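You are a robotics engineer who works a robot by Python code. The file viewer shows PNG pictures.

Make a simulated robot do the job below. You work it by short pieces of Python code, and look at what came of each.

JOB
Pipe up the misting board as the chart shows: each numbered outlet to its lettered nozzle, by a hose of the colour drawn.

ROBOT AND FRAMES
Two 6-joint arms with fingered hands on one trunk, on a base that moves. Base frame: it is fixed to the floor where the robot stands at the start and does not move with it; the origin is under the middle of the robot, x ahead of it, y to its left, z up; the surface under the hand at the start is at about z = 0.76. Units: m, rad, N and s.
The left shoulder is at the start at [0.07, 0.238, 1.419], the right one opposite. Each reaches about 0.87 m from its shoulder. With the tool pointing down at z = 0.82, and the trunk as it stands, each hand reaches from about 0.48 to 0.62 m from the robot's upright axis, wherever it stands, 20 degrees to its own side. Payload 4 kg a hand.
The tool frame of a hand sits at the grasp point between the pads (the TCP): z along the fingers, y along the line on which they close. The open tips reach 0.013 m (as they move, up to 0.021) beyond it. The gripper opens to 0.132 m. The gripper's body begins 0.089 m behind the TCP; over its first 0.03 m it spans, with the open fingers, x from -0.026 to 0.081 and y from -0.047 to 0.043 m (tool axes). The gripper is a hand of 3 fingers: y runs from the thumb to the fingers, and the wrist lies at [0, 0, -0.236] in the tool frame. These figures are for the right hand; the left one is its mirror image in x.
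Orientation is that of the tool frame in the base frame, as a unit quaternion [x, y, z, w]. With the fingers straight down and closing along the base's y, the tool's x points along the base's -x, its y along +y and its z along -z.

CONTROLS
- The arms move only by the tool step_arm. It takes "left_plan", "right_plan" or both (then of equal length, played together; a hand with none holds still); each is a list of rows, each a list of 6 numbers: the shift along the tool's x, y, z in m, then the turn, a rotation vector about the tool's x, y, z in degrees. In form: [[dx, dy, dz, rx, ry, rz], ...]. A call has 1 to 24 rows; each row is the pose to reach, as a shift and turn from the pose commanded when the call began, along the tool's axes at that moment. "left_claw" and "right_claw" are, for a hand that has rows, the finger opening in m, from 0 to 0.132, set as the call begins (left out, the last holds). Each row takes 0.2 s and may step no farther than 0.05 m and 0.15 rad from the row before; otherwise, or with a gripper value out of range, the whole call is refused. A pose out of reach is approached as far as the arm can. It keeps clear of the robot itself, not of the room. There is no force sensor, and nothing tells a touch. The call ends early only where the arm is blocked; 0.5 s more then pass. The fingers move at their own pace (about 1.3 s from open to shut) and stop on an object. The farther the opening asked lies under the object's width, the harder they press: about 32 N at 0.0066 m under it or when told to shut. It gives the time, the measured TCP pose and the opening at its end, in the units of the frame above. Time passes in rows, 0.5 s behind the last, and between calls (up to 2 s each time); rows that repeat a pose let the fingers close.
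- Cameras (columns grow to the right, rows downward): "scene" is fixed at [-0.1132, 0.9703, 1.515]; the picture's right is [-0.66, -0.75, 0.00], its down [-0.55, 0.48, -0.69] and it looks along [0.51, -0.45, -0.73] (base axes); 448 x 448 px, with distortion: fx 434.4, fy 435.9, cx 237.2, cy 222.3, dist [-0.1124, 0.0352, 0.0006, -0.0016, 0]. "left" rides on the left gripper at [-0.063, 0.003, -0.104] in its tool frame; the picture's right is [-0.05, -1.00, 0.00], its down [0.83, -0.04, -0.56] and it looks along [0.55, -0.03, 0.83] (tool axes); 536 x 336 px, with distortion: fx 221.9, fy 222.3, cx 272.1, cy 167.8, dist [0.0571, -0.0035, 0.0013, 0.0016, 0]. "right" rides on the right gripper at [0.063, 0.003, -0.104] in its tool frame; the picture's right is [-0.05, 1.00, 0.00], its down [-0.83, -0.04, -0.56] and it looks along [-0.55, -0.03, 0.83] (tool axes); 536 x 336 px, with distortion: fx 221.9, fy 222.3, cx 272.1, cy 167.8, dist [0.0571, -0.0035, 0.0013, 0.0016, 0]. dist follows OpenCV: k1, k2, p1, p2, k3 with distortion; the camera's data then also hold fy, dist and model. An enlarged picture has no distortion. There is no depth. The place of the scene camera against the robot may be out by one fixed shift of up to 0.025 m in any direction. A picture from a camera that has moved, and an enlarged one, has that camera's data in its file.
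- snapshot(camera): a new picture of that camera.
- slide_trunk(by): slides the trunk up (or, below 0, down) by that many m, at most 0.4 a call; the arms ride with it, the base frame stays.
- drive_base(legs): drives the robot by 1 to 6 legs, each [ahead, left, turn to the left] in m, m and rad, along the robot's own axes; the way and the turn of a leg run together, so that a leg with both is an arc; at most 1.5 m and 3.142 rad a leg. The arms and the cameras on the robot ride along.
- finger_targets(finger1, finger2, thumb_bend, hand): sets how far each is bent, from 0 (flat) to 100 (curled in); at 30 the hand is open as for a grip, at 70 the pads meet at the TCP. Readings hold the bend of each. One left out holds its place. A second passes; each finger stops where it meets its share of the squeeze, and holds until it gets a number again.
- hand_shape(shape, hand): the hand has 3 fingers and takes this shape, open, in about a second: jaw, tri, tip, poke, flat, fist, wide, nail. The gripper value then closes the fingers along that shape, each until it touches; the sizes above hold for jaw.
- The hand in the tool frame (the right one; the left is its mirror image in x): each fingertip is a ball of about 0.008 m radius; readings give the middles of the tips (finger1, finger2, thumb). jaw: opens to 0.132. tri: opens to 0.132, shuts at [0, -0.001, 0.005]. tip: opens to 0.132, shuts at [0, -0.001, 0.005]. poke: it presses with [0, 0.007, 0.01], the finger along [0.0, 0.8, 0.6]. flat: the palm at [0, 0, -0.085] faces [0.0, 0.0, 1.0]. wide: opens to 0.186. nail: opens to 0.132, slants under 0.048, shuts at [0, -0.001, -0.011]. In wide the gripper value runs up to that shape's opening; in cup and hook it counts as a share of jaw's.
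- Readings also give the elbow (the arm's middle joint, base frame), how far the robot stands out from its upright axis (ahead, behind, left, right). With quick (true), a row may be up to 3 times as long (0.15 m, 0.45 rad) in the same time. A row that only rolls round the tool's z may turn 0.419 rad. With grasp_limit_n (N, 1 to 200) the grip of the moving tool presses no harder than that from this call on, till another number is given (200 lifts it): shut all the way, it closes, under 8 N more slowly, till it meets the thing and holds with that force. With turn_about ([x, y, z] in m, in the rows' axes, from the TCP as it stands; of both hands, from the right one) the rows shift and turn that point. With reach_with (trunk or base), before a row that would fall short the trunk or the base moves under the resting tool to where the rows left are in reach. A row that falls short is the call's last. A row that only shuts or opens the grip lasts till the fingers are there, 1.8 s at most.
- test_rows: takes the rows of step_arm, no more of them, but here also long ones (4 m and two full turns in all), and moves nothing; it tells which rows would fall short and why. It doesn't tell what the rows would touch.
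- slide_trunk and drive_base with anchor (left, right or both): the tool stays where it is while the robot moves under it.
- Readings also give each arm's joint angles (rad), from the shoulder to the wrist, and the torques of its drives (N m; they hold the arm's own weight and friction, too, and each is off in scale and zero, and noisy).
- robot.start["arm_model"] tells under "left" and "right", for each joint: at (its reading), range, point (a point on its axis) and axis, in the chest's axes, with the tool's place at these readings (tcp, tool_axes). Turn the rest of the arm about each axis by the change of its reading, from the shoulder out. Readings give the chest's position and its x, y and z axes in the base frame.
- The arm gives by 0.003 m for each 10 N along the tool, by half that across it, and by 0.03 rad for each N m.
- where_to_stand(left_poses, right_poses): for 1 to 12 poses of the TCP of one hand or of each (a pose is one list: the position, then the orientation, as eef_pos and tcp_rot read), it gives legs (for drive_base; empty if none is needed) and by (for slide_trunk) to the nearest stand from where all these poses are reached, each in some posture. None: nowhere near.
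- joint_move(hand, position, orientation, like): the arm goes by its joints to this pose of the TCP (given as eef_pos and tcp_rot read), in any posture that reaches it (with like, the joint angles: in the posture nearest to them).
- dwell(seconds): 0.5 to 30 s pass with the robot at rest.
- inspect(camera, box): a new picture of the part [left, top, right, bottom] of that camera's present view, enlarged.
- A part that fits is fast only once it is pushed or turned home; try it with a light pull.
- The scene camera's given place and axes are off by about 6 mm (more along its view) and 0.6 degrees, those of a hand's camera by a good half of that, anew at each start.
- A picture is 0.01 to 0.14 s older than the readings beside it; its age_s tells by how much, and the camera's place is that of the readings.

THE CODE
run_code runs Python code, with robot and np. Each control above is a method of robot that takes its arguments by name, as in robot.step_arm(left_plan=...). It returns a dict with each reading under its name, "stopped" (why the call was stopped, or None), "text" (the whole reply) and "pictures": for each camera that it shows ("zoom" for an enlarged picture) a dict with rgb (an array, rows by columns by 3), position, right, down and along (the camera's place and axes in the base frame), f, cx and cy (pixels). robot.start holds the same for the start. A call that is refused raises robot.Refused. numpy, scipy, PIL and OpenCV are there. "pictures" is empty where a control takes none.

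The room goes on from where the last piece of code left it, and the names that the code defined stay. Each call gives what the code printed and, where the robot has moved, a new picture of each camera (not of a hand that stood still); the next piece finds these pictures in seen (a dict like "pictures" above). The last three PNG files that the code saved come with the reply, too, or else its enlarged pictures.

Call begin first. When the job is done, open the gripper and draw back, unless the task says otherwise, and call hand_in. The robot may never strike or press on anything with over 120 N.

Request:
begin()

```text
The code runs in /workdir/runs/start0.
t: 0.0
left_eef_pos: [0.3274, 0.7856, 1.0699]
left_tcp_rot: [-0.001, 1.0, 0.0, 0.0]
left_width: 0.1319
left_shape: jaw
left_bend: [30.0, 30.0, 30.0]
left_fingertips: [[-0.012, 0.074, 0.0054], [0.0119, 0.0741, 0.0055], [0.0, -0.0759, 0.004]]
left_joint angles: [0.197, 1.29, 0.0, 0.771, 1.232, -1.511, 0.808]
left_joint torques: [2.85, 25.24, 0.61, 1.77, 0.09, -0.28, 0.18]
left_elbow: [0.1188, 0.5451, 1.3383]
right_eef_pos: [0.627, 0.0143, 0.9855]
right_tcp_rot: [0.0, 1.0, 0.0, -0.001]
right_width: 0.1316
right_shape: jaw
right_bend: [30.0, 30.0, 30.0]
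right_fingertips: [[0.0124, 0.0745, 0.0048], [-0.0124, 0.074, 0.0048], [0.0, -0.0745, 0.0037]]
right_joint angles: [1.183, -0.401, 0.0, 0.091, -0.154, -1.304, -1.155]
right_joint torques: [18.82, -1.0, 1.02, 3.63, 0.36, -0.37, -0.03]
right_elbow: [0.3542, -0.1121, 1.335]
trunk travel left (down, up): [-0.864, 0.076]
robot x, y, heading: [0.002, 0.0009, 0.001]
stands out: [0.676, 0.235, 0.869, 0.306]
chest position: [0.0036, 0.0027, 1.418]
chest axes: [[1.0, 0.0, -0.0026], [0.0, 1.0, -0.0023], [0.0026, 0.0023, 1.0]]
at 0 s; pictures: scene, right, left
```

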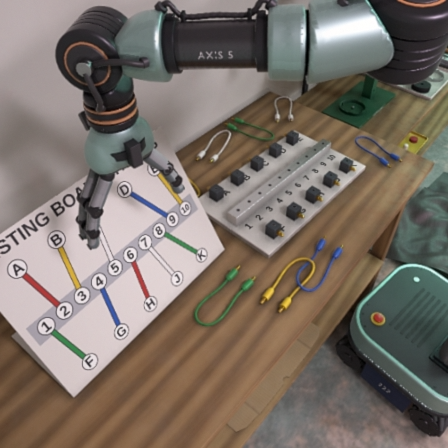

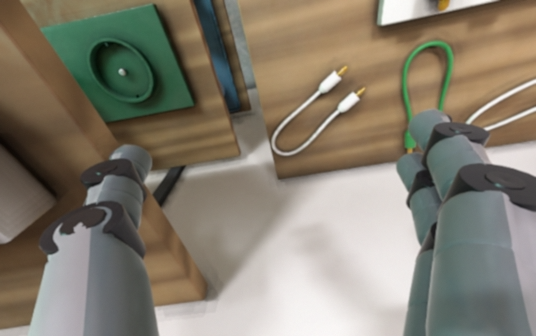

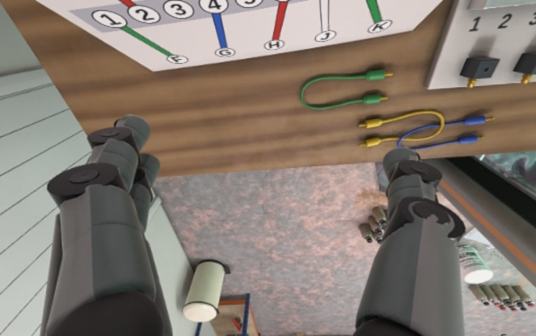

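```python
import numpy as np, cv2
from PIL import Image
print(robot.start.keys())
print(robot.start['arm_model'])
def save(p,name,scale=1):
    im=Image.fromarray(p['rgb'] if isinstance(p,dict) else p)
    if scale!=1: im=im.resize((int(im.width*scale),int(im.height*scale)),Image.LANCZOS)
    im.save(name)
r=robot.inspect(camera='scene',box=[0,150,240,400]); print(r['text']); z1=r['pictures']['zoom']; print({k:v for k,v in z1.items() if k!='rgb'}, z1['rgb'].shape)
r=robot.inspect(camera='scene',box=[190,100,390,300]); z2=r['pictures']['zoom']
r=robot.inspect(camera='scene',box=[170,50,448,330]); z3=r['pictures']['zoom']
print({k:v for k,v in robot.start['pictures']['left'].items() if k!='rgb'})
```

```text
dict_keys(['stopped', 'text', 't', 'left_eef_pos', 'left_tcp_rot', 'left_width', 'left_shape', 'left_bend', 'left_fingertips', 'left_joint angles', 'left_joint torques', 'left_elbow', 'right_eef_pos', 'right_tcp_rot', 'right_width', 'right_shape', 'right_bend', 'right_fingertips', 'right_joint angles', 'right_joint torques', 'right_elbow', 'trunk travel left (down, up)', 'robot x, y, heading', 'stands out', 'chest position', 'chest axes', 'pictures', 'arm_model'])
{'left': {'at': [0.19757, 1.28997, 0.0, 0.77091, 1.2329, -1.51128, 0.80844], 'range': [[-1.15192, 2.96706], [-0.40143, 2.56563], [0.0, 0.0], [0.03491, 2.51327], [-2.86234, 2.86234], [-2.00713, 2.00713], [-3.00197, 3.00197]], 'point': [[0.0663, 0.1646, 0.001], [0.0663, 0.2344, 0.0011], [0.0716, 0.3269, -0.0248], [0.1133, 0.5426, -0.0792], [0.1663, 0.6323, -0.0946], [0.3213, 0.7801, -0.1064], [0.3214, 0.7803, -0.1614]], 'axis': [[0.0, -1.0, -0.0023], [0.98, -0.0004, 0.1989], [0.0, 0.0, 0.0], [0.1911, -0.2749, -0.9423], [-0.7224, -0.6894, 0.0546], [0.6904, -0.7235, -0.0007], [-0.003, -0.0038, 1.0]], 'slides': [False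, False, False, False, False, False, False], 'tcp': [0.322, 0.781, -0.3427], 'tool_axes': [[-1.0, 0.0004, -0.003], [0.0004, 1.0, 0.0038], [0.003, 0.0038, -1.0]]}, 'right': {'at': [1.18351, -0.40177, 0.0, 0.09093, -0.15324, -1.30394, -1.15523], 'range': [[-1.15192, 2.96706], [-0.40143, 2.56563], [0.0, 0.0], [0.03491, 2.51327], [-2.86234, 2.86234], [-2.00713, 2.00713], [-3.00197, 3.00197]], 'point': [[0.0663, -0.1711, 0.0002], [0.0663, -0.2409, 0.0001], [0.1483, -0.2032, -0.0331], [0.351, -0.1153, -0.0826], [0.4313, -0.0748, -0.1373], [0.6208, 0.0088, -0.1929], [0.6211, 0.009, -0.2479]], 'axis': [[0.0, -1.0, -0.0023], [-0.3753, 0.0021, -0.9269], [0.0, 0.0, 0.0], [0.3625, -0.92, -0.1489], [0.8836, 0.3901, -0.259], [0.4035, -0.915, -0.0015], [0.0038, 0.0034, -1.0]], 'slides': [False, False, False, False, False, False, False], 'tcp': [0.6217, 0.0096, -0.4292], 'tool_axes': [[-1.0, 0.0002, -0.0038], [0.0002, 1.0, 0.0034], [0.0038, 0.0034, -1.0]]}}
1.72 times; it has an f, cx and cy of its own
{'position': array([-0.1132,  0.9703,  1.515 ]), 'right': array([-0.6615, -0.75  ,  0.    ]), 'down': array([-0.5457,  0.4813, -0.686 ]), 'along': array([ 0.5145, -0.4538, -0.7276]), 'f': 748.4, 'cx': 435.2, 'cy': 128.4, 'age_s': 0.038} (448, 448, 3)
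{'position': array([0.3906, 0.7888, 1.1742]), 'right': array([ 5.230e-02, -9.987e-01,  9.000e-04]), 'down': array([-0.8289, -0.043 ,  0.5577]), 'along': array([-0.5569, -0.03  , -0.8301]), 'f': 221.9, 'cx': 272.1, 'cy': 167.8, 'fy': 222.3, 'dist': array([ 0.0571, -0.0035,  0.0013,  0.0016,  0.    ]), 'model': 'radial', 'age_s': 0.033}
at 0 s; pictures: 002_zoom.png, 003_zoom.png, 004_zoom.png
```

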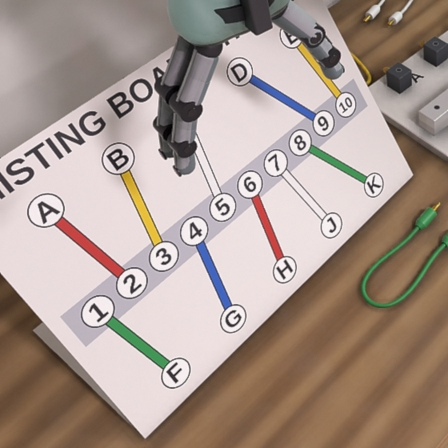

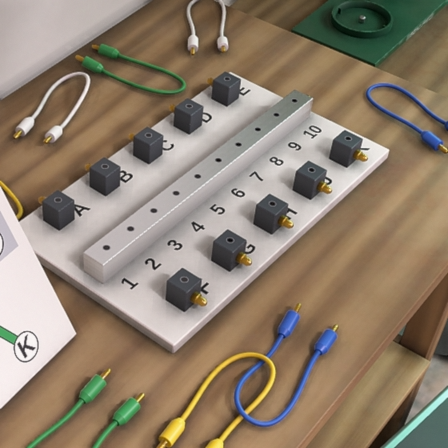

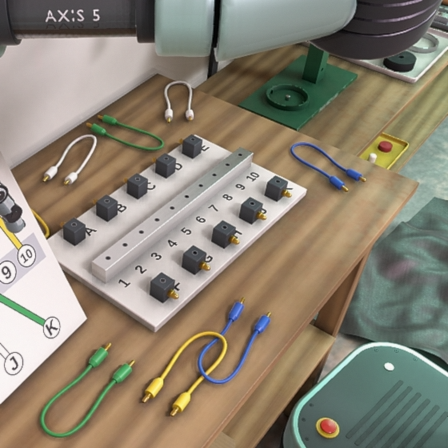

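```python
from scipy.spatial.transform import Rotation as Rot, Slerp
import time
np.set_printoptions(precision=4,suppress=True,linewidth=160)
def Kd(p):
    K=np.array([[p['f'],0,p['cx']],[0,p.get('fy',p['f']),p['cy']],[0,0,1.]])
    return K,np.array(p.get('dist',np.zeros(5)),float)
def Rc(p):
    M=np.stack([p['right'],p['down'],p['along']],1).astype(float)
    U,_,V=np.linalg.svd(M); return U@V
def ray(p,uv):
    K,d=Kd(p)
    n=cv2.undistortPointsIter(np.array([[uv]],float),K,d,None,None,(3,50,1e-9))[0,0]
    v=Rc(p)@np.array([n[0],n[1],1.]); return np.array(p['position'],float),v/np.linalg.norm(v)
def p2w(p,uv,z=0.76):
    o,v=ray(p,uv); return o+v*(z-o[2])/v[2]
def w2p(p,X):
    X=np.atleast_2d(np.array(X,float)); K,d=Kd(p)
    c=(X-p['position'])@Rc(p)
    uv=cv2.projectPoints(c,np.zeros(3),np.zeros(3),K,d)[0][:,0]
    return uv if len(uv)>1 else uv[0]
def tri(obs):
    A=np.zeros((3,3));b=np.zeros(3);rs=[]
    for p,uv in obs:
        o,v=ray(p,uv);M=np.eye(3)-np.outer(v,v);A+=M;b+=M@o;rs.append((o,M))
    X=np.linalg.solve(A,b); return X,[float(np.linalg.norm(M@(X-o))) for o,M in rs]
S0=robot.start['pictures']
for n,uv in dict(boardFL=(268,256),boardFR=(366,167),boardBR=(295,130),chartFL=(74,396),chartFR=(225,251),tableFR=(430,163),tableBR=(270,92),green=(233,274),yellow=(268,296),blue=(320,245),blue2=(392,157),white=(202,155),white2=(278,117),green2=(232,125),tableF=(240,420),y2=(196,190)).items():
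    print(n,p2w(S0['scene'],uv))
print(tri([(S0['scene'],(268,256)),(S0['left'],(427,89))]))
print(tri([(S0['scene'],(74,396)),(S0['left'],(153,71))]))
print(tri([(S0['scene'],(270,92)),(S0['right'],(278,179))]))
r=robot.inspect(camera='scene',box=[240,170,330,260])
r=robot.inspect(camera='scene',box=[250,225,350,325])
r=robot.inspect(camera='right',box=[260,40,400,180])
```

```text
boardFL [0.2981 0.516  0.76  ]
boardFR [0.3424 0.0953 0.76  ]
boardBR [0.5911 0.1166 0.76  ]
chartFL [0.2954 0.9959 0.76  ]
chartFR [0.3725 0.5785 0.76  ]
tableFR [ 0.2325 -0.0608  0.76  ]
tableBR [0.7996 0.0172 0.76  ]
green [0.3124 0.6069 0.76  ]
yellow [0.222  0.5897 0.76  ]
blue [0.242  0.4044 0.76  ]
blue2 [0.3202 0.0012 0.76  ]
white [0.68   0.4023 0.76  ]
white2 [0.6744 0.1054 0.76  ]
green2 [0.7358 0.2425 0.76  ]
tableF [0.0723 0.8    0.76  ]
y2 [0.5761 0.5036 0.76  ]
(array([0.2961, 0.5162, 0.7655]), [0.0026724312596534522, 0.0026724312596532675])
(array([0.2997, 0.9946, 0.7498]), [0.001954886057499874, 0.001954886057500239])
(array([0.8039, 0.0159, 0.76  ]), [0.002967546860436206, 0.002967546860436526])
at 0 s; pictures: 005_zoom.png, 006_zoom.png, 007_zoom.png
```

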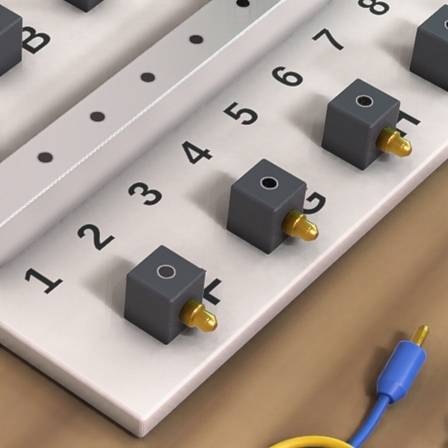

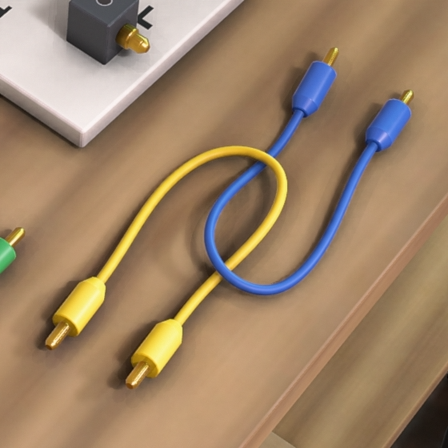

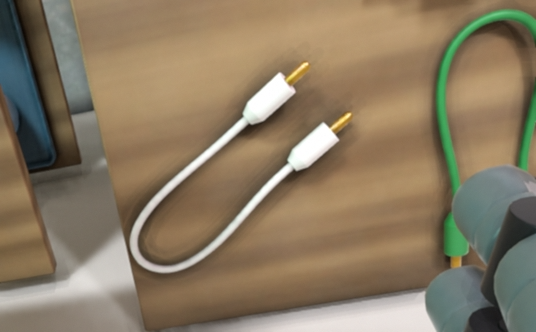

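```python
AM=robot.start['arm_model']
ST=dict(robot.start)
def upd(r):
    for k,v in r.items():
        if k not in('pictures','text'): ST[k]=v
    return r
def chestT(st=None):
    st=st or ST
    A=np.array(st['chest axes'],float).T
    U,_,V=np.linalg.svd(A); return np.array(st['chest position'],float),U@V
IDX=[0,1,3,4,5,6]
MOD={}
for h in('left','right'):
    m=AM[h]
    ax=np.array(m['axis'])[IDX]; ax=ax/np.linalg.norm(ax,axis=1)[:,None]
    A=np.array(m['tool_axes']).T; U,_,V=np.linalg.svd(A)
    MOD[h]=dict(q0=np.array(m['at'])[IDX],ax=ax,pt=np.array(m['point'])[IDX],rg=np.array(m['range'])[IDX],tcp=np.array(m['tcp']),R=U@V)
def rod(a,t):
    K=np.array([[0,-a[2],a[1]],[a[2],0,-a[0]],[-a[1],a[0],0]]); return np.eye(3)+np.sin(t)*K+(1-np.cos(t))*K@K
def fk(h,q,jac=False):
    m=MOD[h];R=np.eye(3);t=np.zeros(3);axs=[];pts=[]
    for i in range(6):
        axs.append(R@m['ax'][i]);pts.append(R@m['pt'][i]+t)
        Ri=rod(m['ax'][i],q[i]-m['q0'][i]); t=R@(m['pt'][i]-Ri@m['pt'][i])+t; R=R@Ri
    p=R@m['tcp']+t;Rt=R@m['R']
    if jac:
        axs=np.array(axs);pts=np.array(pts)
        J=np.vstack([np.cross(axs,p-pts).T,axs.T]); return p,Rt,J,pts
    return p,Rt
def ik(h,p,R,q,it=60,lim=True):
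    m=MOD[h];q=np.array(q,float)
    for _ in range(it):
        pp,RR,J,pts=fk(h,q,True)
        e=np.r_[p-pp,0.3*Rot.from_matrix(R@RR.T).as_rotvec()]
        if np.linalg.norm(e)<1e-4:break
        J=J.copy();J[3:]*=0.3
        dq=J.T@np.linalg.solve(J@J.T+1e-4*np.eye(6),e)
        n=np.abs(dq).max()
        if n>0.4:dq*=0.4/n
        q=q+dq
        if lim:q=np.clip(q,m['rg'][:,0],m['rg'][:,1])
    return q,np.linalg.norm(e)
def qnow(h): return np.array(ST[h+'_joint angles'])[IDX]
for h in('left','right'):
    c,A=chestT();p,R=fk(h,qnow(h));print(c+A@p,ST[h+'_eef_pos'])
    p,R,J,pts=fk(h,np.zeros(6),True);print(h,p,'\n',R,'\n',pts,'\n',J[3:].T)
for sh in ['tip','nail','tri','jaw']:
    r=upd(robot.hand_shape(shape=sh,hand='right'));print(sh,r['right_fingertips'],r['right_bend'],r['right_width'])
print(r['text'])
```

```text
[0.3244 0.7831 1.0725] [0.3274, 0.7856, 1.0699]
left [ 0.0684  0.2365 -0.8712] 
 [[-0.      1.      0.0026]
 [ 1.      0.      0.0024]
 [ 0.0024  0.0026 -1.    ]] 
 [[ 0.0663  0.1646  0.001 ]
 [ 0.0663  0.2344  0.0011]
 [ 0.0971  0.2352 -0.3194]
 [ 0.0674  0.2355 -0.4204]
 [ 0.0679  0.2359 -0.6349]
 [ 0.068   0.2361 -0.6899]] 
 [[ 0.     -1.     -0.0023]
 [ 1.      0.0001  0.0027]
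 [ 0.     -1.     -0.0024]
 [-0.0027 -0.0024  1.    ]
 [ 0.0001 -1.     -0.0024]
 [-0.0026 -0.0024  1.    ]]
[0.6242 0.0106 0.9868] [0.627, 0.0143, 0.9855]
right [ 0.0686 -0.2388 -0.8722] 
 [[-0.      1.      0.0025]
 [ 1.      0.      0.0024]
 [ 0.0024  0.0025 -1.    ]] 
 [[ 0.0663 -0.1711  0.0002]
 [ 0.0664 -0.2409  0.0001]
 [ 0.0971 -0.2401 -0.3204]
 [ 0.0674 -0.2399 -0.4214]
 [ 0.0679 -0.2394 -0.6359]
 [ 0.0681 -0.2393 -0.6909]] 
 [[ 0.     -1.     -0.0023]
 [-1.     -0.     -0.0026]
 [-0.     -1.     -0.0024]
 [ 0.0025  0.0024 -1.    ]
 [-0.     -1.     -0.0024]
 [ 0.0025  0.0024 -1.    ]]
tip [[0.0124, 0.0745, 0.0048], [-0.0124, 0.074, 0.0048], [0.0, -0.0745, 0.0037]] [30.0, 30.0, 30.0] 0.1316
nail [[0.0124, 0.0745, 0.0048], [-0.0124, 0.074, 0.0048], [0.0, -0.0745, 0.0037]] [30.0, 30.0, 30.0] 0.1316
tri [[0.0124, 0.0745, 0.0048], [-0.0124, 0.074, 0.0048], [0.0, -0.0745, 0.0037]] [30.0, 30.0, 30.0] 0.1316
jaw [[0.0124, 0.0745, 0.0048], [-0.0124, 0.074, 0.0048], [0.0, -0.0745, 0.0037]] [30.0, 30.0, 30.0] 0.1316
t: 3.6
left_eef_pos: [0.3276, 0.7858, 1.0701]
left_tcp_rot: [-0.001, 1.0, -0.001, -0.001]
left_width: 0.1319
left_shape: jaw
left_bend: [30.0, 30.0, 30.0]
left_fingertips: [[-0.012, 0.074, 0.0054], [0.0119, 0.0741, 0.0055], [0.0, -0.0759, 0.004]]
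left_joint angles: [0.211, 1.285, 0.0, 0.764, 1.22, -1.518, 0.803]
left_joint torques: [2.89, 25.27, 0.56, 1.89, 0.1, -0.28, 0.17]
left_elbow: [0.1177, 0.5436, 1.3376]
right_eef_pos: [0.6273, 0.0146, 0.9857]
right_tcp_rot: [0.0, 1.0, 0.0, -0.001]
right_width: 0.1316
right_shape: jaw
right_bend: [30.0, 30.0, 30.0]
right_fingertips: [[0.0124, 0.0745, 0.0048], [-0.0124, 0.074, 0.0048], [0.0, -0.0745, 0.0037]]
right_joint angles: [1.166, -0.403, 0.0, 0.126, -0.161, -1.323, -1.157]
right_joint torques: [19.01, -1.75, 1.52, 3.46, 0.35, -0.3, 0.04]
right_elbow: [0.3504, -0.1126, 1.329]
trunk travel left (down, up): [-0.864, 0.076]
robot x, y, heading: [0.002, 0.0009, 0.001]
stands out: [0.676, 0.235, 0.869, 0.306]
chest position: [0.0036, 0.0027, 1.418]
chest axes: [[1.0, 0.0, -0.0026], [0.0, 1.0, -0.0023], [0.0026, 0.0023, 1.0]]
at 4 s; pictures: scene
```

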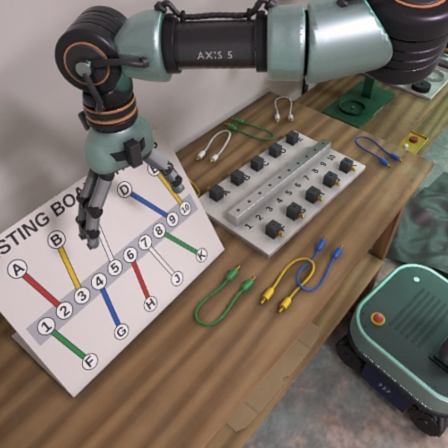

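```python
def pose(h):
    return np.array(ST[h+'_eef_pos'],float),Rot.from_quat(ST[h+'_tcp_rot']).as_matrix()
CMD={h:pose(h) for h in('left','right')}
def grip(h,w,n=1,lim=None):
    kw={h+'_plan':[[0]*6]*n,h+'_claw':w}
    if lim: kw['grasp_limit_n']=lim
    return upd(robot.step_arm(**kw))
ims=[]
for sh in ['jaw','tip','nail']:
    r=upd(robot.hand_shape(shape=sh,hand='right'))
    for w in [0.04,0.014,0.0]:
        r=grip('right',w);print(sh,w,r['right_fingertips'],r['right_bend'],r['right_width'],r['t'],list(r['pictures']))
        ims.append(r['pictures']['right']['rgb'])
save(np.vstack([np.hstack(ims[i*3:i*3+3]) for i in range(3)]),'a.png')
print(r['text'])
```

```text
jaw 0.04 [[0.0117, 0.0269, 0.0044], [-0.0114, 0.0269, 0.0048], [0.0001, -0.0294, 0.0036]] [58.0, 58.0, 58.0] 0.0406 7.0 []
Traceback (most recent call last):
  File "code4", line 14, in <module>
    ims.append(r['pictures']['right']['rgb'])
               ~~~~~~~~~~~~~^^^^^^^^^
KeyError: 'right'
at 7 s; pictures: scene, right
```

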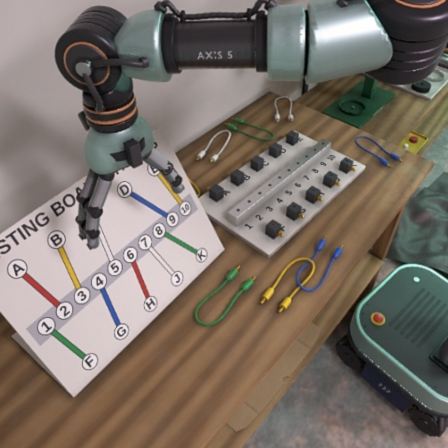

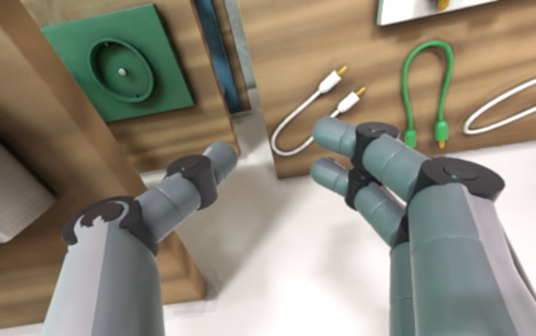

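```python
def snap(c): return robot.snapshot(camera=c)['pictures'][c]
ims=[]
for sh in ['jaw','tip','nail']:
    r=upd(robot.hand_shape(shape=sh,hand='right'))
    for w in [0.03,0.014,0.0]:
        r=grip('right',w);print(sh,w,r['right_fingertips'],r['right_bend'],r['right_width'],r['t'],list(r['pictures']))
        ims.append(snap('right')['rgb'])
save(np.vstack([np.hstack(ims[i*3:i*3+3]) for i in range(3)]),'a.png')
print(r['text'])
```

```text
jaw 0.03 [[0.0122, 0.022, 0.0046], [-0.0122, 0.0218, 0.0052], [0.0009, -0.0248, 0.0041]] [62.0, 62.0, 61.0] 0.0286 10.5 []
jaw 0.014 [[0.012, 0.0152, 0.005], [-0.0115, 0.0148, 0.0047], [-0.0003, -0.0161, 0.004]] [66.0, 66.0, 65.0] 0.0152 11.9 []
jaw 0.0 [[0.0117, -0.0004, 0.0024], [-0.012, -0.0006, 0.0031], [-0.0005, 0.002, 0.0005]] [74.0, 74.0, 73.0] 0.0 13.2 []
tip 0.03 [[0.0117, 0.023, 0.0046], [-0.0115, 0.0231, 0.0048], [-0.0004, -0.0238, 0.0039]] [61.0, 61.0, 61.0] 0.0288 16.9 []
tip 0.014 [[0.0122, 0.0142, 0.0052], [-0.0116, 0.0153, 0.0052], [0.0005, -0.0152, 0.0041]] [66.0, 66.0, 65.0] 0.0142 18.1 []
tip 0.0 [[0.0121, 0.0013, 0.0039], [-0.0119, 0.0009, 0.004], [0.0001, -0.0029, 0.002]] [73.0, 73.0, 72.0] 0.0001 19.4 []
nail 0.03 [[0.0118, 0.0237, -0.0101], [-0.012, 0.0225, -0.0104], [-0.0002, -0.0244, -0.0125]] [66.0, 66.0, 50.0] 0.0296 23.0 []
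nail 0.014 [[0.0117, 0.0138, -0.0092], [-0.0117, 0.0135, -0.0099], [-0.0006, -0.0164, -0.0122]] [71.0, 71.0, 56.0] 0.0128 24.4 []
nail 0.0 [[0.0113, 0.0004, -0.0131], [-0.0119, 0.0016, -0.0135], [-0.0002, -0.0035, -0.0162]] [78.0, 78.0, 91.0] 0.0 25.7 []
t: 25.7
left_eef_pos: [0.3276, 0.7858, 1.0701]
left_tcp_rot: [-0.001, 1.0, -0.001, -0.001]
left_width: 0.1319
left_shape: jaw
left_bend: [30.0, 30.0, 30.0]
left_fingertips: [[-0.012, 0.074, 0.0054], [0.0119, 0.0741, 0.0055], [0.0, -0.0759, 0.004]]
left_joint angles: [0.211, 1.285, 0.0, 0.764, 1.22, -1.518, 0.803]
left_joint torques: [2.78, 25.29, 0.55, 1.8, 0.11, -0.26, 0.17]
left_elbow: [0.1177, 0.5436, 1.3376]
right_eef_pos: [0.6273, 0.0146, 0.9857]
right_tcp_rot: [0.0, 1.0, 0.0, -0.001]
right_width: 0.0
right_shape: nail
right_bend: [78.0, 78.0, 91.0]
right_fingertips: [[0.0113, 0.0004, -0.0131], [-0.0119, 0.0016, -0.0135], [-0.0002, -0.0035, -0.0162]]
right_joint angles: [1.166, -0.403, 0.0, 0.126, -0.161, -1.323, -1.157]
right_joint torques: [18.78, -1.21, 1.19, 4.16, 0.37, -0.38, -0.01]
right_elbow: [0.3504, -0.1126, 1.329]
right joints allow a turn about the tool's z of: [4.014, -1.745]
trunk travel left (down, up): [-0.864, 0.076]
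robot x, y, heading: [0.002, 0.0009, 0.001]
stands out: [0.676, 0.235, 0.869, 0.307]
chest position: [0.0036, 0.0027, 1.418]
chest axes: [[1.0, 0.0, -0.0026], [0.0, 1.0, -0.0023], [0.0026, 0.0023, 1.0]]
at 26 s; pictures: scene, right, a.png
```

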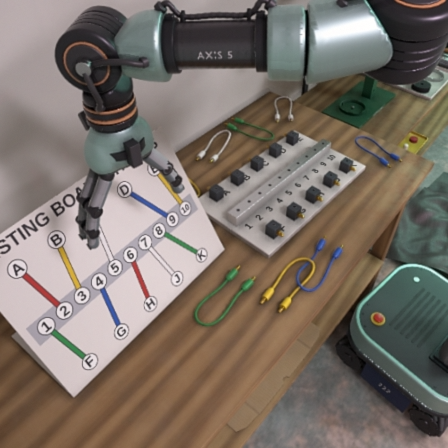

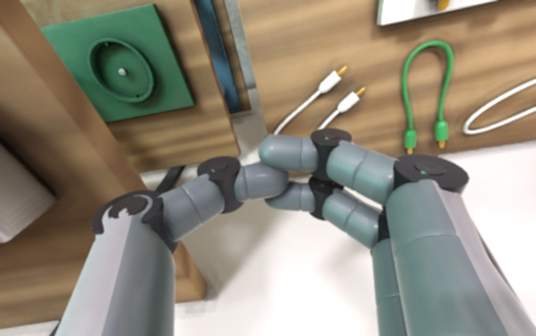

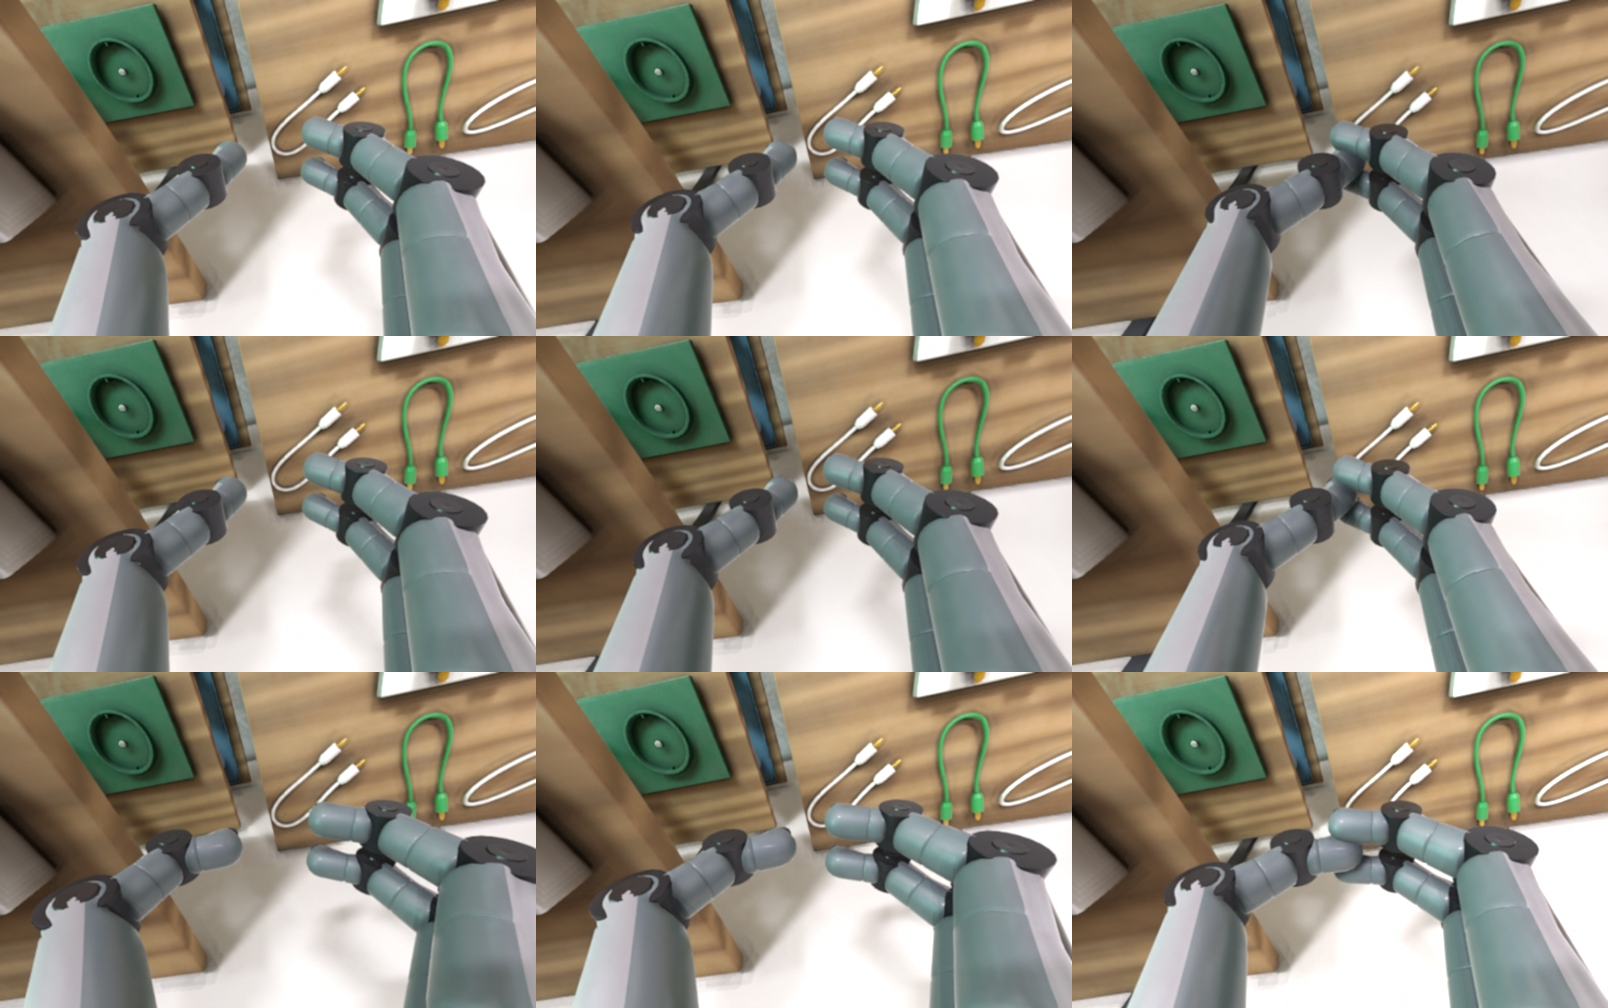

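```python
r=upd(robot.hand_shape(shape='jaw',hand='right'))
D=np.pi/180
def ori(h,phi,tau,roll=0):
    phi*=D;tau*=D
    z=np.array([np.sin(tau)*np.cos(phi),np.sin(tau)*np.sin(phi),-np.cos(tau)])
    c=np.array([np.cos(tau)*np.cos(phi),np.cos(tau)*np.sin(phi),np.sin(tau)])
    x=c if h=='right' else -c
    R=np.stack([x,np.cross(z,x),z],1)
    return R@rod([0,0,1],roll*D)
def ikw(h,p,R,q=None,chest=None):
    c,A=chest or chestT()
    return ik(h,A.T@(np.array(p)-c),A.T@R,qnow(h) if q is None else q)
def ikall(h,p,R,chest=None,n=12):
    rs=np.random.RandomState(0);out=[];rg=MOD[h]['rg']
    for i in range(n):
        q0=np.array([0.3,0.2,1.2,rs.uniform(-2.5,2.5),rs.uniform(-1.8,1.8),rs.uniform(-2.8,2.8)])
        q,e=ikw(h,p,R,q0,chest)
        if e<1e-3 and not any(np.abs(q-o).max()<0.05 for o in out): out.append(q)
    return out
def interp(p0,R0,p1,R1,ds=0.03,da=0.12,nmin=1):
    rv=Rot.from_matrix(R0.T@R1).as_rotvec()
    n=max(nmin,int(np.ceil(np.linalg.norm(p1-p0)/ds)),int(np.ceil(np.linalg.norm(rv)/da)))
    return [(p0+(p1-p0)*k/n,R0@Rot.from_rotvec(rv*k/n).as_matrix()) for k in range(1,n+1)]
def checkpath(h,path,q=None,chest=None):
    q=qnow(h) if q is None else q;worst=0;jump=0
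    for p,R in path:
        q2,e=ikw(h,p,R,q,chest);worst=max(worst,e);jump=max(jump,np.abs(q2-q).max());q=q2
    return worst,jump,q
def rows_of(h,path):
    p0,R0=CMD[h]
    return [list(map(float,np.r_[R0.T@(p-p0),Rot.from_matrix(R0.T@R).as_rotvec()/D])) for p,R in path]
def err(h):
    p,R=pose(h);return p-CMD[h][0],Rot.from_matrix(R@CMD[h][1].T).as_rotvec()/D
def run(h,path,claw=None,lim=None):
    for i in range(0,len(path),24):
        part=path[i:i+24];kw={h+'_plan':rows_of(h,part)}
        if claw is not None and i==0: kw[h+'_claw']=claw
        if lim: kw['grasp_limit_n']=lim
        r=upd(robot.step_arm(**kw))
        if r['stopped']:
            print('STOPPED',r['stopped']);CMD[h]=pose(h);raise RuntimeError('stopped')
        CMD[h]=part[-1]
    return r
def move(h,p=None,R=None,ds=0.03,da=0.12,claw=None,lim=None,hold=0,check=True):
    p0,R0=CMD[h];p=p0 if p is None else np.array(p,float);R=R0 if R is None else R
    path=interp(p0,R0,p,R,ds,da)
    if check:
        w,j,q=checkpath(h,path)
        if w>0.002 or j>0.9: raise RuntimeError(f'unreachable {w:.4f} jump {j:.2f} q {q}')
    return run(h,path+[path[-1]]*hold,claw,lim)
# chart top
o,v=ray(S0['scene'],(172,155));n=np.array([-0.175,0.985,0]);print('chart top',o+v*((np.array([0.3725,0.5785,0.76])-o)@n)/(v@n))
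print('base',[p2w(S0['scene'],uv,0.3) for uv in [(350,325),(400,265),(448,275),(448,415)]])
for p in [(0.4,0.75,1.1),(0.5,0.55,1.1),(0.45,0.35,1.0),(0.3,0.45,1.0),(0.6,0.35,1.0),(0.45,0.15,1.0)]:
    for phi in(0,30):
        print(p,phi,ikall('left',p,ori('left',phi,33)))
```

```text
chart top [0.5061 0.6022 0.9646]
base [array([0.1726, 0.2391, 0.3   ]), array([ 0.2036, -0.0863,  0.3   ]), array([ 0.0599, -0.1791,  0.3   ]), array([-0.201 ,  0.2578,  0.3   ])]
(0.4, 0.75, 1.1) 0 []
(0.4, 0.75, 1.1) 30 []
(0.5, 0.55, 1.1) 0 []
(0.5, 0.55, 1.1) 30 [array([-0.2633,  1.438 ,  1.888 ,  0.8621, -1.0151,  2.6088]), array([-0.2657,  1.4403,  1.888 , -2.2791,  1.0128, -0.5309])]
(0.45, 0.35, 1.0) 0 [array([-0.328 ,  0.7244,  2.1598,  0.4627, -1.1635,  1.9833]), array([-1.1111,  2.4168,  2.1599, -0.1228, -0.6798, -2.1965]), array([-0.3284,  0.7238,  2.1595, -2.6792,  1.1632, -1.1587])]
(0.45, 0.35, 1.0) 30 [array([-0.2047,  0.292 ,  2.1675, -0.0522, -1.482 ,  2.217 ])]
(0.3, 0.45, 1.0) 0 []
(0.3, 0.45, 1.0) 30 []
(0.6, 0.35, 1.0) 0 [array([ 0.2093,  0.361 ,  1.6692,  0.3497, -1.2964,  1.6069]), array([ 0.2091,  0.3606,  1.669 , -2.7923,  1.2961, -1.5349])]
(0.6, 0.35, 1.0) 30 [array([ 0.2635,  0.1494,  1.6508, -0.1325, -1.4108,  2.0799])]
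(0.45, 0.15, 1.0) 0 []
(0.45, 0.15, 1.0) 30 []
at 29 s; pictures: scene, right
```

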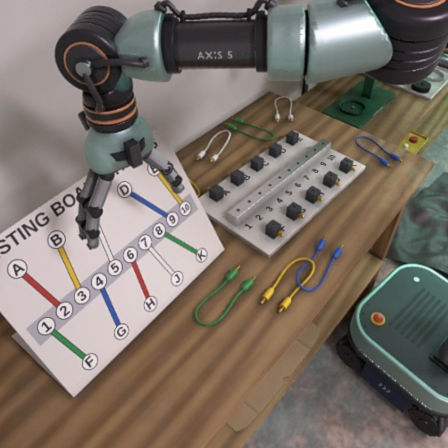

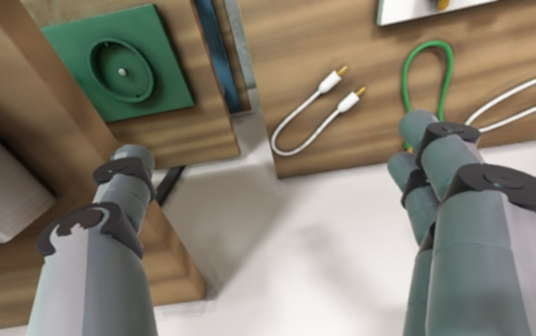

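```python
move('left',(0.45,0.72,1.09),ori('left',10,5))
move('left',(0.64,0.52,1.08),ori('left',10,30))
V=[snap('left')]
print(err('left'),qnow('left'))
save(V[-1],'a.png',2)
```

```text
(array([-0.0012, -0.0053,  0.0005]), array([0.2647, 0.1381, 0.0466])) [ 0.494  0.663  1.365  0.585 -1.375  1.609]
at 35 s; pictures: scene, left, a.png
```

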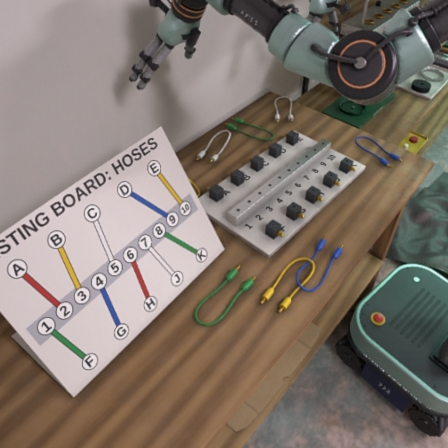

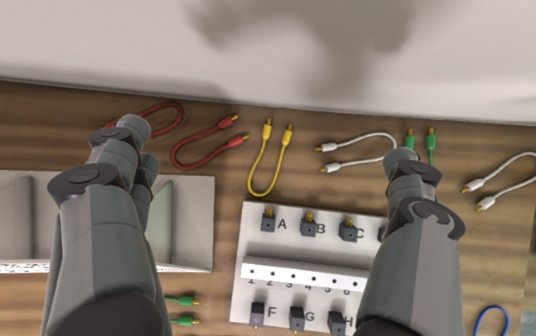

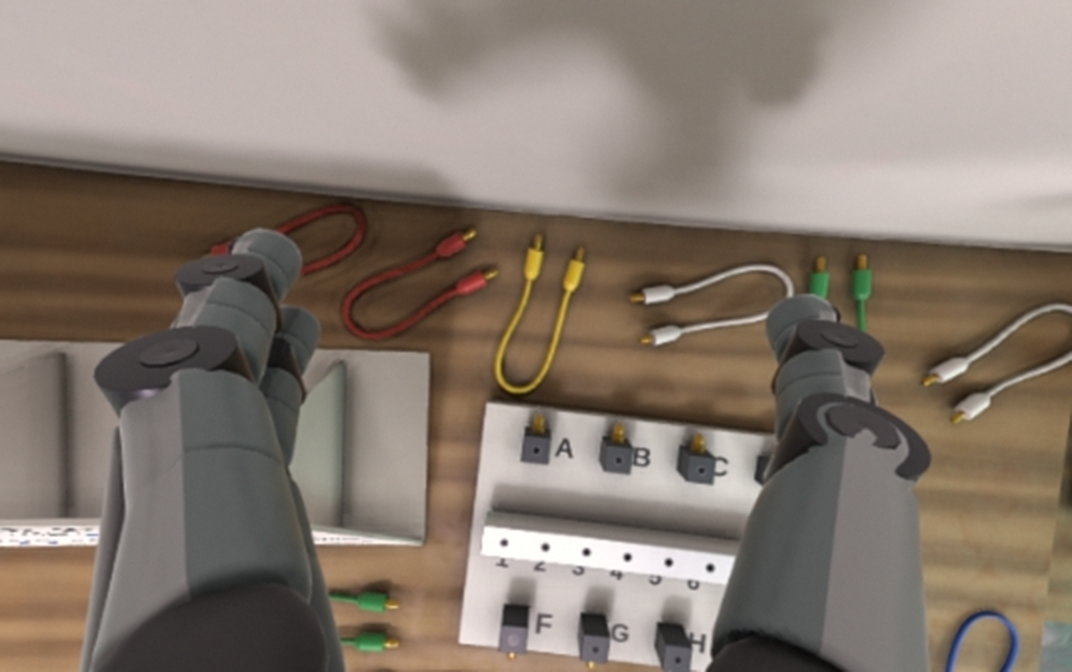

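```python
def zoom(c,box): return robot.inspect(camera=c,box=[int(round(b)) for b in box])['pictures']['zoom']
zc=zoom('scene',[0,130,240,400]);save(zc,'c.png',1.5)
upd(robot.hand_shape(shape='wide',hand='left'))
move('left',(0.62,0.40,1.0),ori('left',10,30))
V.append(snap('left'));print(err('left'),qnow('left'))
save(V[-1],'a.png',2)
move('left',(0.60,0.28,0.98),ori('left',10,25))
V.append(snap('left'));print(err('left'),qnow('left'))
save(V[-1],'b.png',2)
print(ST['chest position'],ST['chest axes'],ST['robot x, y, heading'])
```

```text
(array([-0.0032, -0.0029,  0.001 ]), array([0.2647, 0.1381, 0.0466])) [ 0.304  0.394  1.56   0.302 -1.346  1.737]
(array([-0.0033, -0.0029,  0.0004]), array([ 0.2454, -0.0361,  0.0476])) [ 0.281  0.059  1.634 -0.019 -1.48   1.738]
[0.0048, 0.0008, 1.4177] [[1.0, 0.0, -0.0031], [0.0, 1.0, -0.0009], [0.0031, 0.0009, 1.0]] [0.002, 0.0009, 0.001]
at 39 s; pictures: scene, left, c.png, a.png, b.png
```

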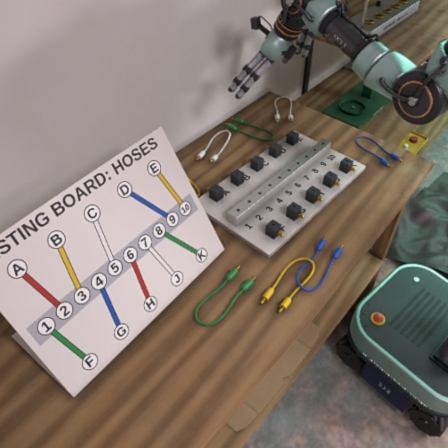

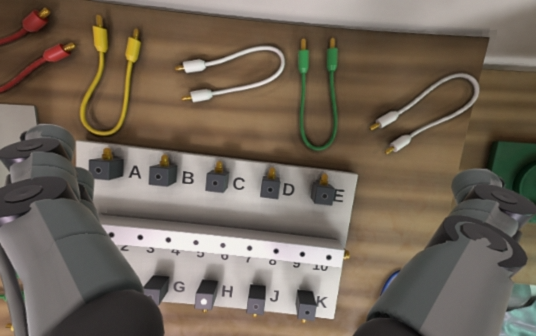

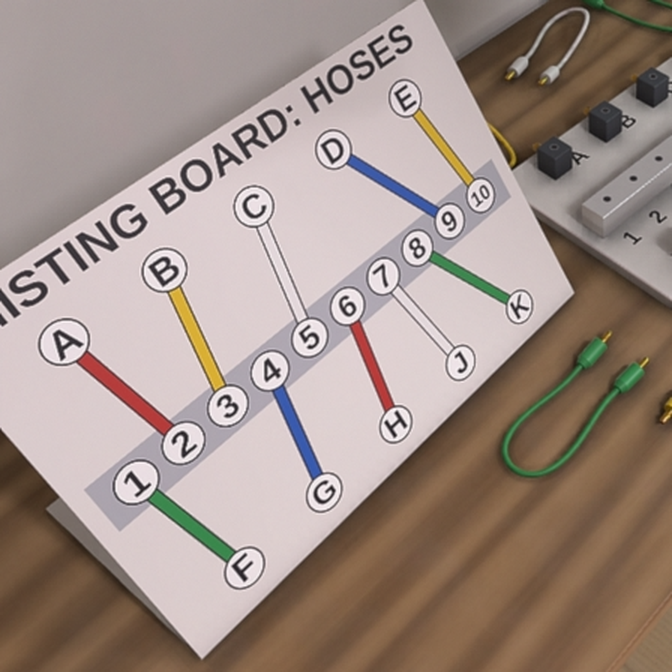

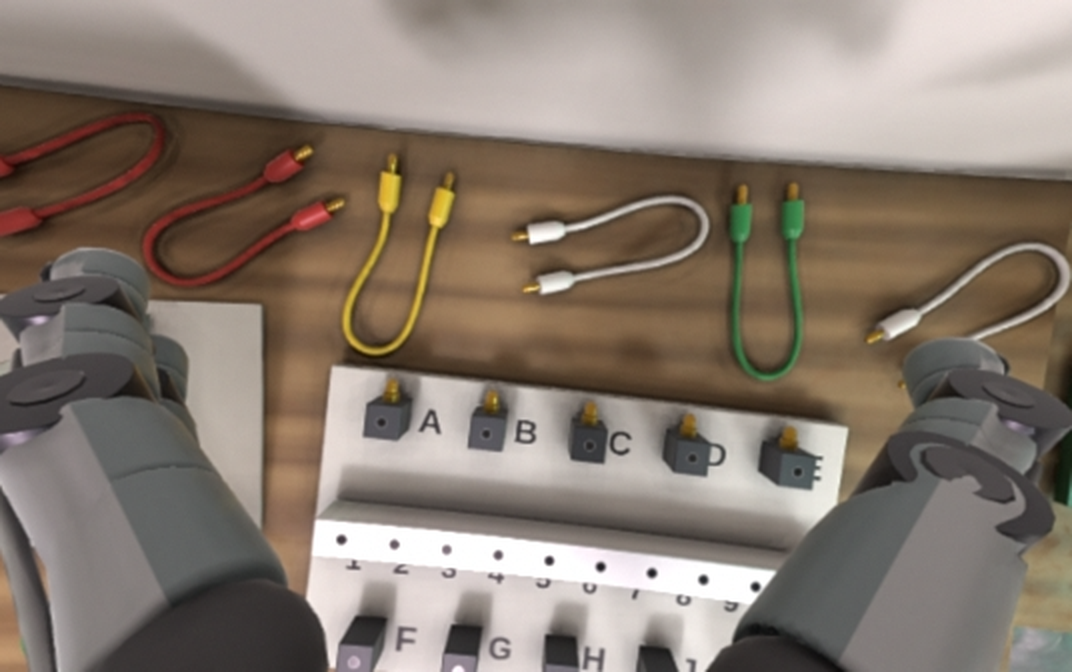

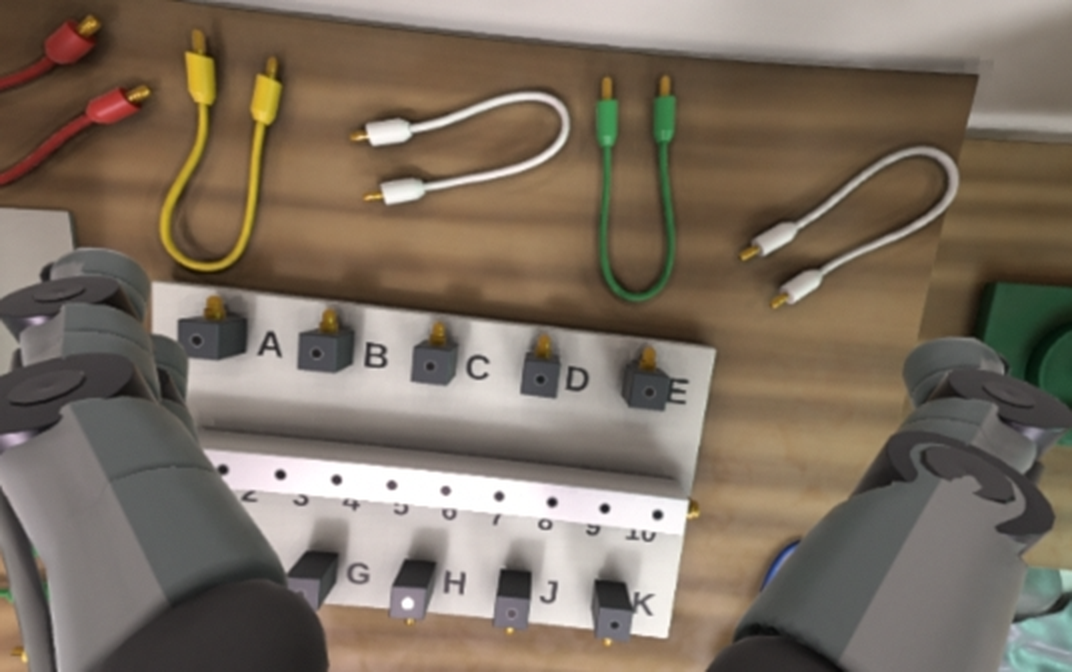

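```python
def h2(uv,s=2): return ((uv[0]+.5)/s-.5,(uv[1]+.5)/s-.5)
o0=dict(A=(536,450),B=(618,460),C=(700,470),n1=(504,542),n2=(545,547),n3=(586,552),n4=(627,557),n5=(669,562),n6=(710,568),F=(513,640),G=(593,650))
o1=dict(A=(381,422),B=(486,433),C=(589,445),D=(692,458),E=(797,471),n1=(341,539),n2=(394,545),n3=(446,550),n4=(498,555),n5=(549,561),n6=(600,567),n7=(652,573),n8=(703,580),n9=(755,586),F=(355,662),G=(458,670))
o2=dict(A=(197,340),B=(316,353),C=(430,366),D=(540,379),E=(649,392),n2=(223,470),n3=(281,475),n4=(336,480),n5=(391,485),n6=(446,491),n7=(499,496),n8=(552,502),n9=(604,508),n10=(657,515),H=(407,603),J=(511,613),K=(614,625))
for k in 'A B C D E n1 n2 n3 n4 n5 n6 n7 n8 n9 F G'.split():
    print(k,tri([(V[i],h2(o[k])) for i,o in enumerate([o0,o1,o2]) if k in o]))
print('green tips',tri([(V[0],h2((821,257))),(V[1],h2((743,184))),(V[2],h2((607,76)))]),tri([(V[0],h2((863,254))),(V[1],h2((794,182))),(V[2],h2((666,75)))]))
print('corner',tri([(V[0],h2((486,403))),(V[1],h2((331,366))),(V[2],h2((153,282)))]),tri([(V[1],h2((847,427))),(V[2],h2((716,348)))]))
za=zoom('left',[285,25,355,95]);zb=zoom('left',[165,35,235,110]);zc=zoom('left',[240,160,345,265])
print({k:v for k,v in za.items() if k!='rgb'},za['rgb'].shape)
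```

```text
A (array([0.5149, 0.4891, 0.8027]), [0.0007282492157732587, 0.0008384440299107016, 0.00026245794722454935])
B (array([0.5226, 0.4142, 0.8037]), [0.0009635773904646181, 0.0009646913633117372, 0.00014443653414888277])
C (array([0.5298, 0.3393, 0.8032]), [0.0008329277139767386, 0.0008285384862704643, 5.38467351033263e-05])
D (array([0.5374, 0.2642, 0.8034]), [0.00029888603885727433, 0.0002988860388572561])
E (array([0.5451, 0.1889, 0.8039]), [0.0004101569098255508, 0.00041015690982574524])
n1 (array([0.4271, 0.4993, 0.804 ]), [0.0007910361615957873, 0.0007910361615958108])
n2 (array([0.4294, 0.4617, 0.8028]), [0.0005875745956927753, 0.000672220954963888, 0.0001594330328489946])
n3 (array([0.433 , 0.4241, 0.8029]), [0.0007547079027470734, 0.0008143951079328303, 0.00023631383031802133])
n4 (array([0.4375, 0.3867, 0.8044]), [0.0007991383729119992, 0.0008124061133434078, 3.4058929574013066e-05])
n5 (array([0.442 , 0.3493, 0.806 ]), [0.000709980961878289, 0.0007436746821585082, 0.00023536789490074931])
n6 (array([0.4446, 0.3115, 0.8047]), [0.0009490147591383031, 0.0009759014939744279, 0.00026672532285207373])
n7 (array([0.4489, 0.2741, 0.8045]), [0.00021046955570894923, 0.00021046955570901092])
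n8 (array([0.4518, 0.2363, 0.8035]), [8.103845105414482e-05, 8.103845105400063e-05])
n9 (array([0.4567, 0.1996, 0.8052]), [0.0003882759024148999, 0.0003882759024149211])
F (array([0.3385, 0.4716, 0.8   ]), [0.0009906118867553549, 0.0009906118867553057])
G (array([0.3435, 0.3969, 0.7975]), [0.0014821572563636822, 0.0014821572563637096])
green tips (array([0.7455, 0.2643, 0.7728]), [0.00020549088546005157, 0.0004382320653726423, 0.00024709151431807685]) (array([0.7571, 0.2246, 0.7678]), [0.0005017544524504394, 0.00038154782126332496, 0.0004393169795282774])
corner (array([0.5397, 0.5446, 0.7699]), [0.0007964030050006015, 0.0008731662070482027, 0.00026367984070559293]) (array([0.5813, 0.1387, 0.772 ]), [0.0002973092767719322, 0.00029730927677186736])
{'position': array([0.6094, 0.2823, 1.101 ]), 'right': array([ 0.2201, -0.9754,  0.0168]), 'down': array([-0.9652, -0.2154,  0.1488]), 'along': array([-0.1414, -0.0489, -0.9887]), 'f': 1082.7, 'cx': 38.1, 'cy': 681.6, 'age_s': 0.029} (332, 536, 3)
at 39 s; pictures: 051_zoom.png, 052_zoom.png, 053_zoom.png
```

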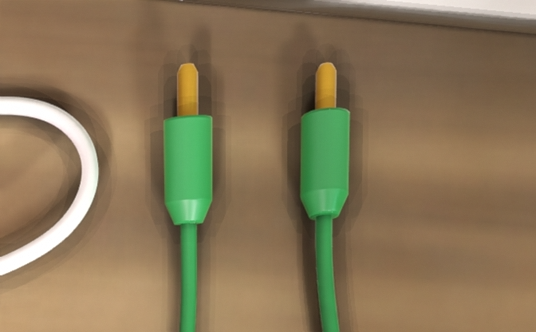

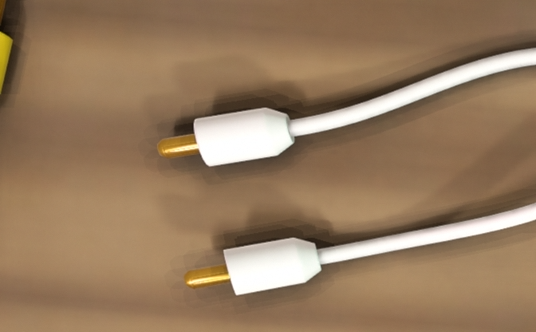

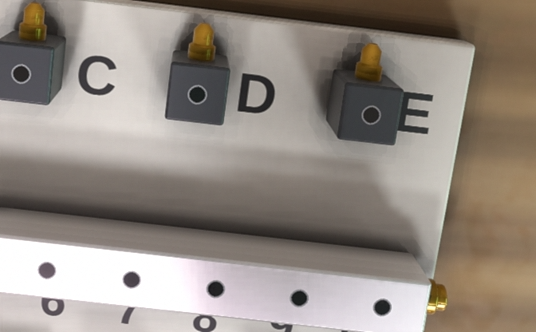

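```python
z=zoom('scene',[200,200,448,448]);save(z,'a.png',1.6)
for k,uv in dict(tip=(187,63),front=(188,117),cone=(188,200),end=(188,224),l=(164,160),r=(213,160),pl=(177,95),pr=(198,95),hl=(181,270),hr=(197,270)).items(): print(k,p2w(za,uv,0.767))
pts=[(607,147),(603,200),(604,250),(612,282),(635,298),(658,288),(670,255),(668,200),(665,143)]
W=np.array([p2w(V[2],h2(u),0.764) for u in pts]);print('len',np.linalg.norm(np.diff(W,axis=0),axis=1).sum())
pts=[(412,128),(450,118),(490,101),(535,95),(560,105),(566,130),(553,155),(520,171),(470,180),(425,187)]
W=np.array([p2w(V[2],h2(u),0.764) for u in pts]);print('len',np.linalg.norm(np.diff(W,axis=0),axis=1).sum())
print('rear edge',[p2w(V[2],h2(u)) for u in [(300,12),(600,48),(976,73)]],[p2w(V[0],h2(u)) for u in [(5,163),(500,212)]])
print('front edge',[p2w(S0['left'],u) for u in [(160,177),(380,162)]],[p2w(S0['scene'],u) for u in [(430,163),(330,290),(205,445)]])
```

```text
tip [0.7466 0.2636 0.767 ]
front [0.7326 0.2598 0.767 ]
cone [0.7104 0.2543 0.767 ]
end [0.7039 0.2527 0.767 ]
l [0.7196 0.2638 0.767 ]
r [0.7228 0.2499 0.767 ]
pl [0.7376 0.2643 0.767 ]
pr [0.739  0.2584 0.767 ]
hl [0.6909 0.2516 0.767 ]
hr [0.692 0.247 0.767]
len 0.24096923096499961
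len 0.240267931520146
rear edge [array([0.7392, 0.4745, 0.76  ]), array([0.7664, 0.2727, 0.76  ]), array([0.8026, 0.0179, 0.76  ])] [array([0.6612, 1.0045, 0.76  ]), array([0.723, 0.571, 0.76 ])]
front edge [array([0.0744, 1.0282, 0.76  ]), array([0.1402, 0.5399, 0.76  ])] [array([ 0.2325, -0.0608,  0.76  ]), array([0.1458, 0.482 , 0.76  ]), array([0.0796, 0.8703, 0.76  ])]
at 39 s; pictures: a.png
```

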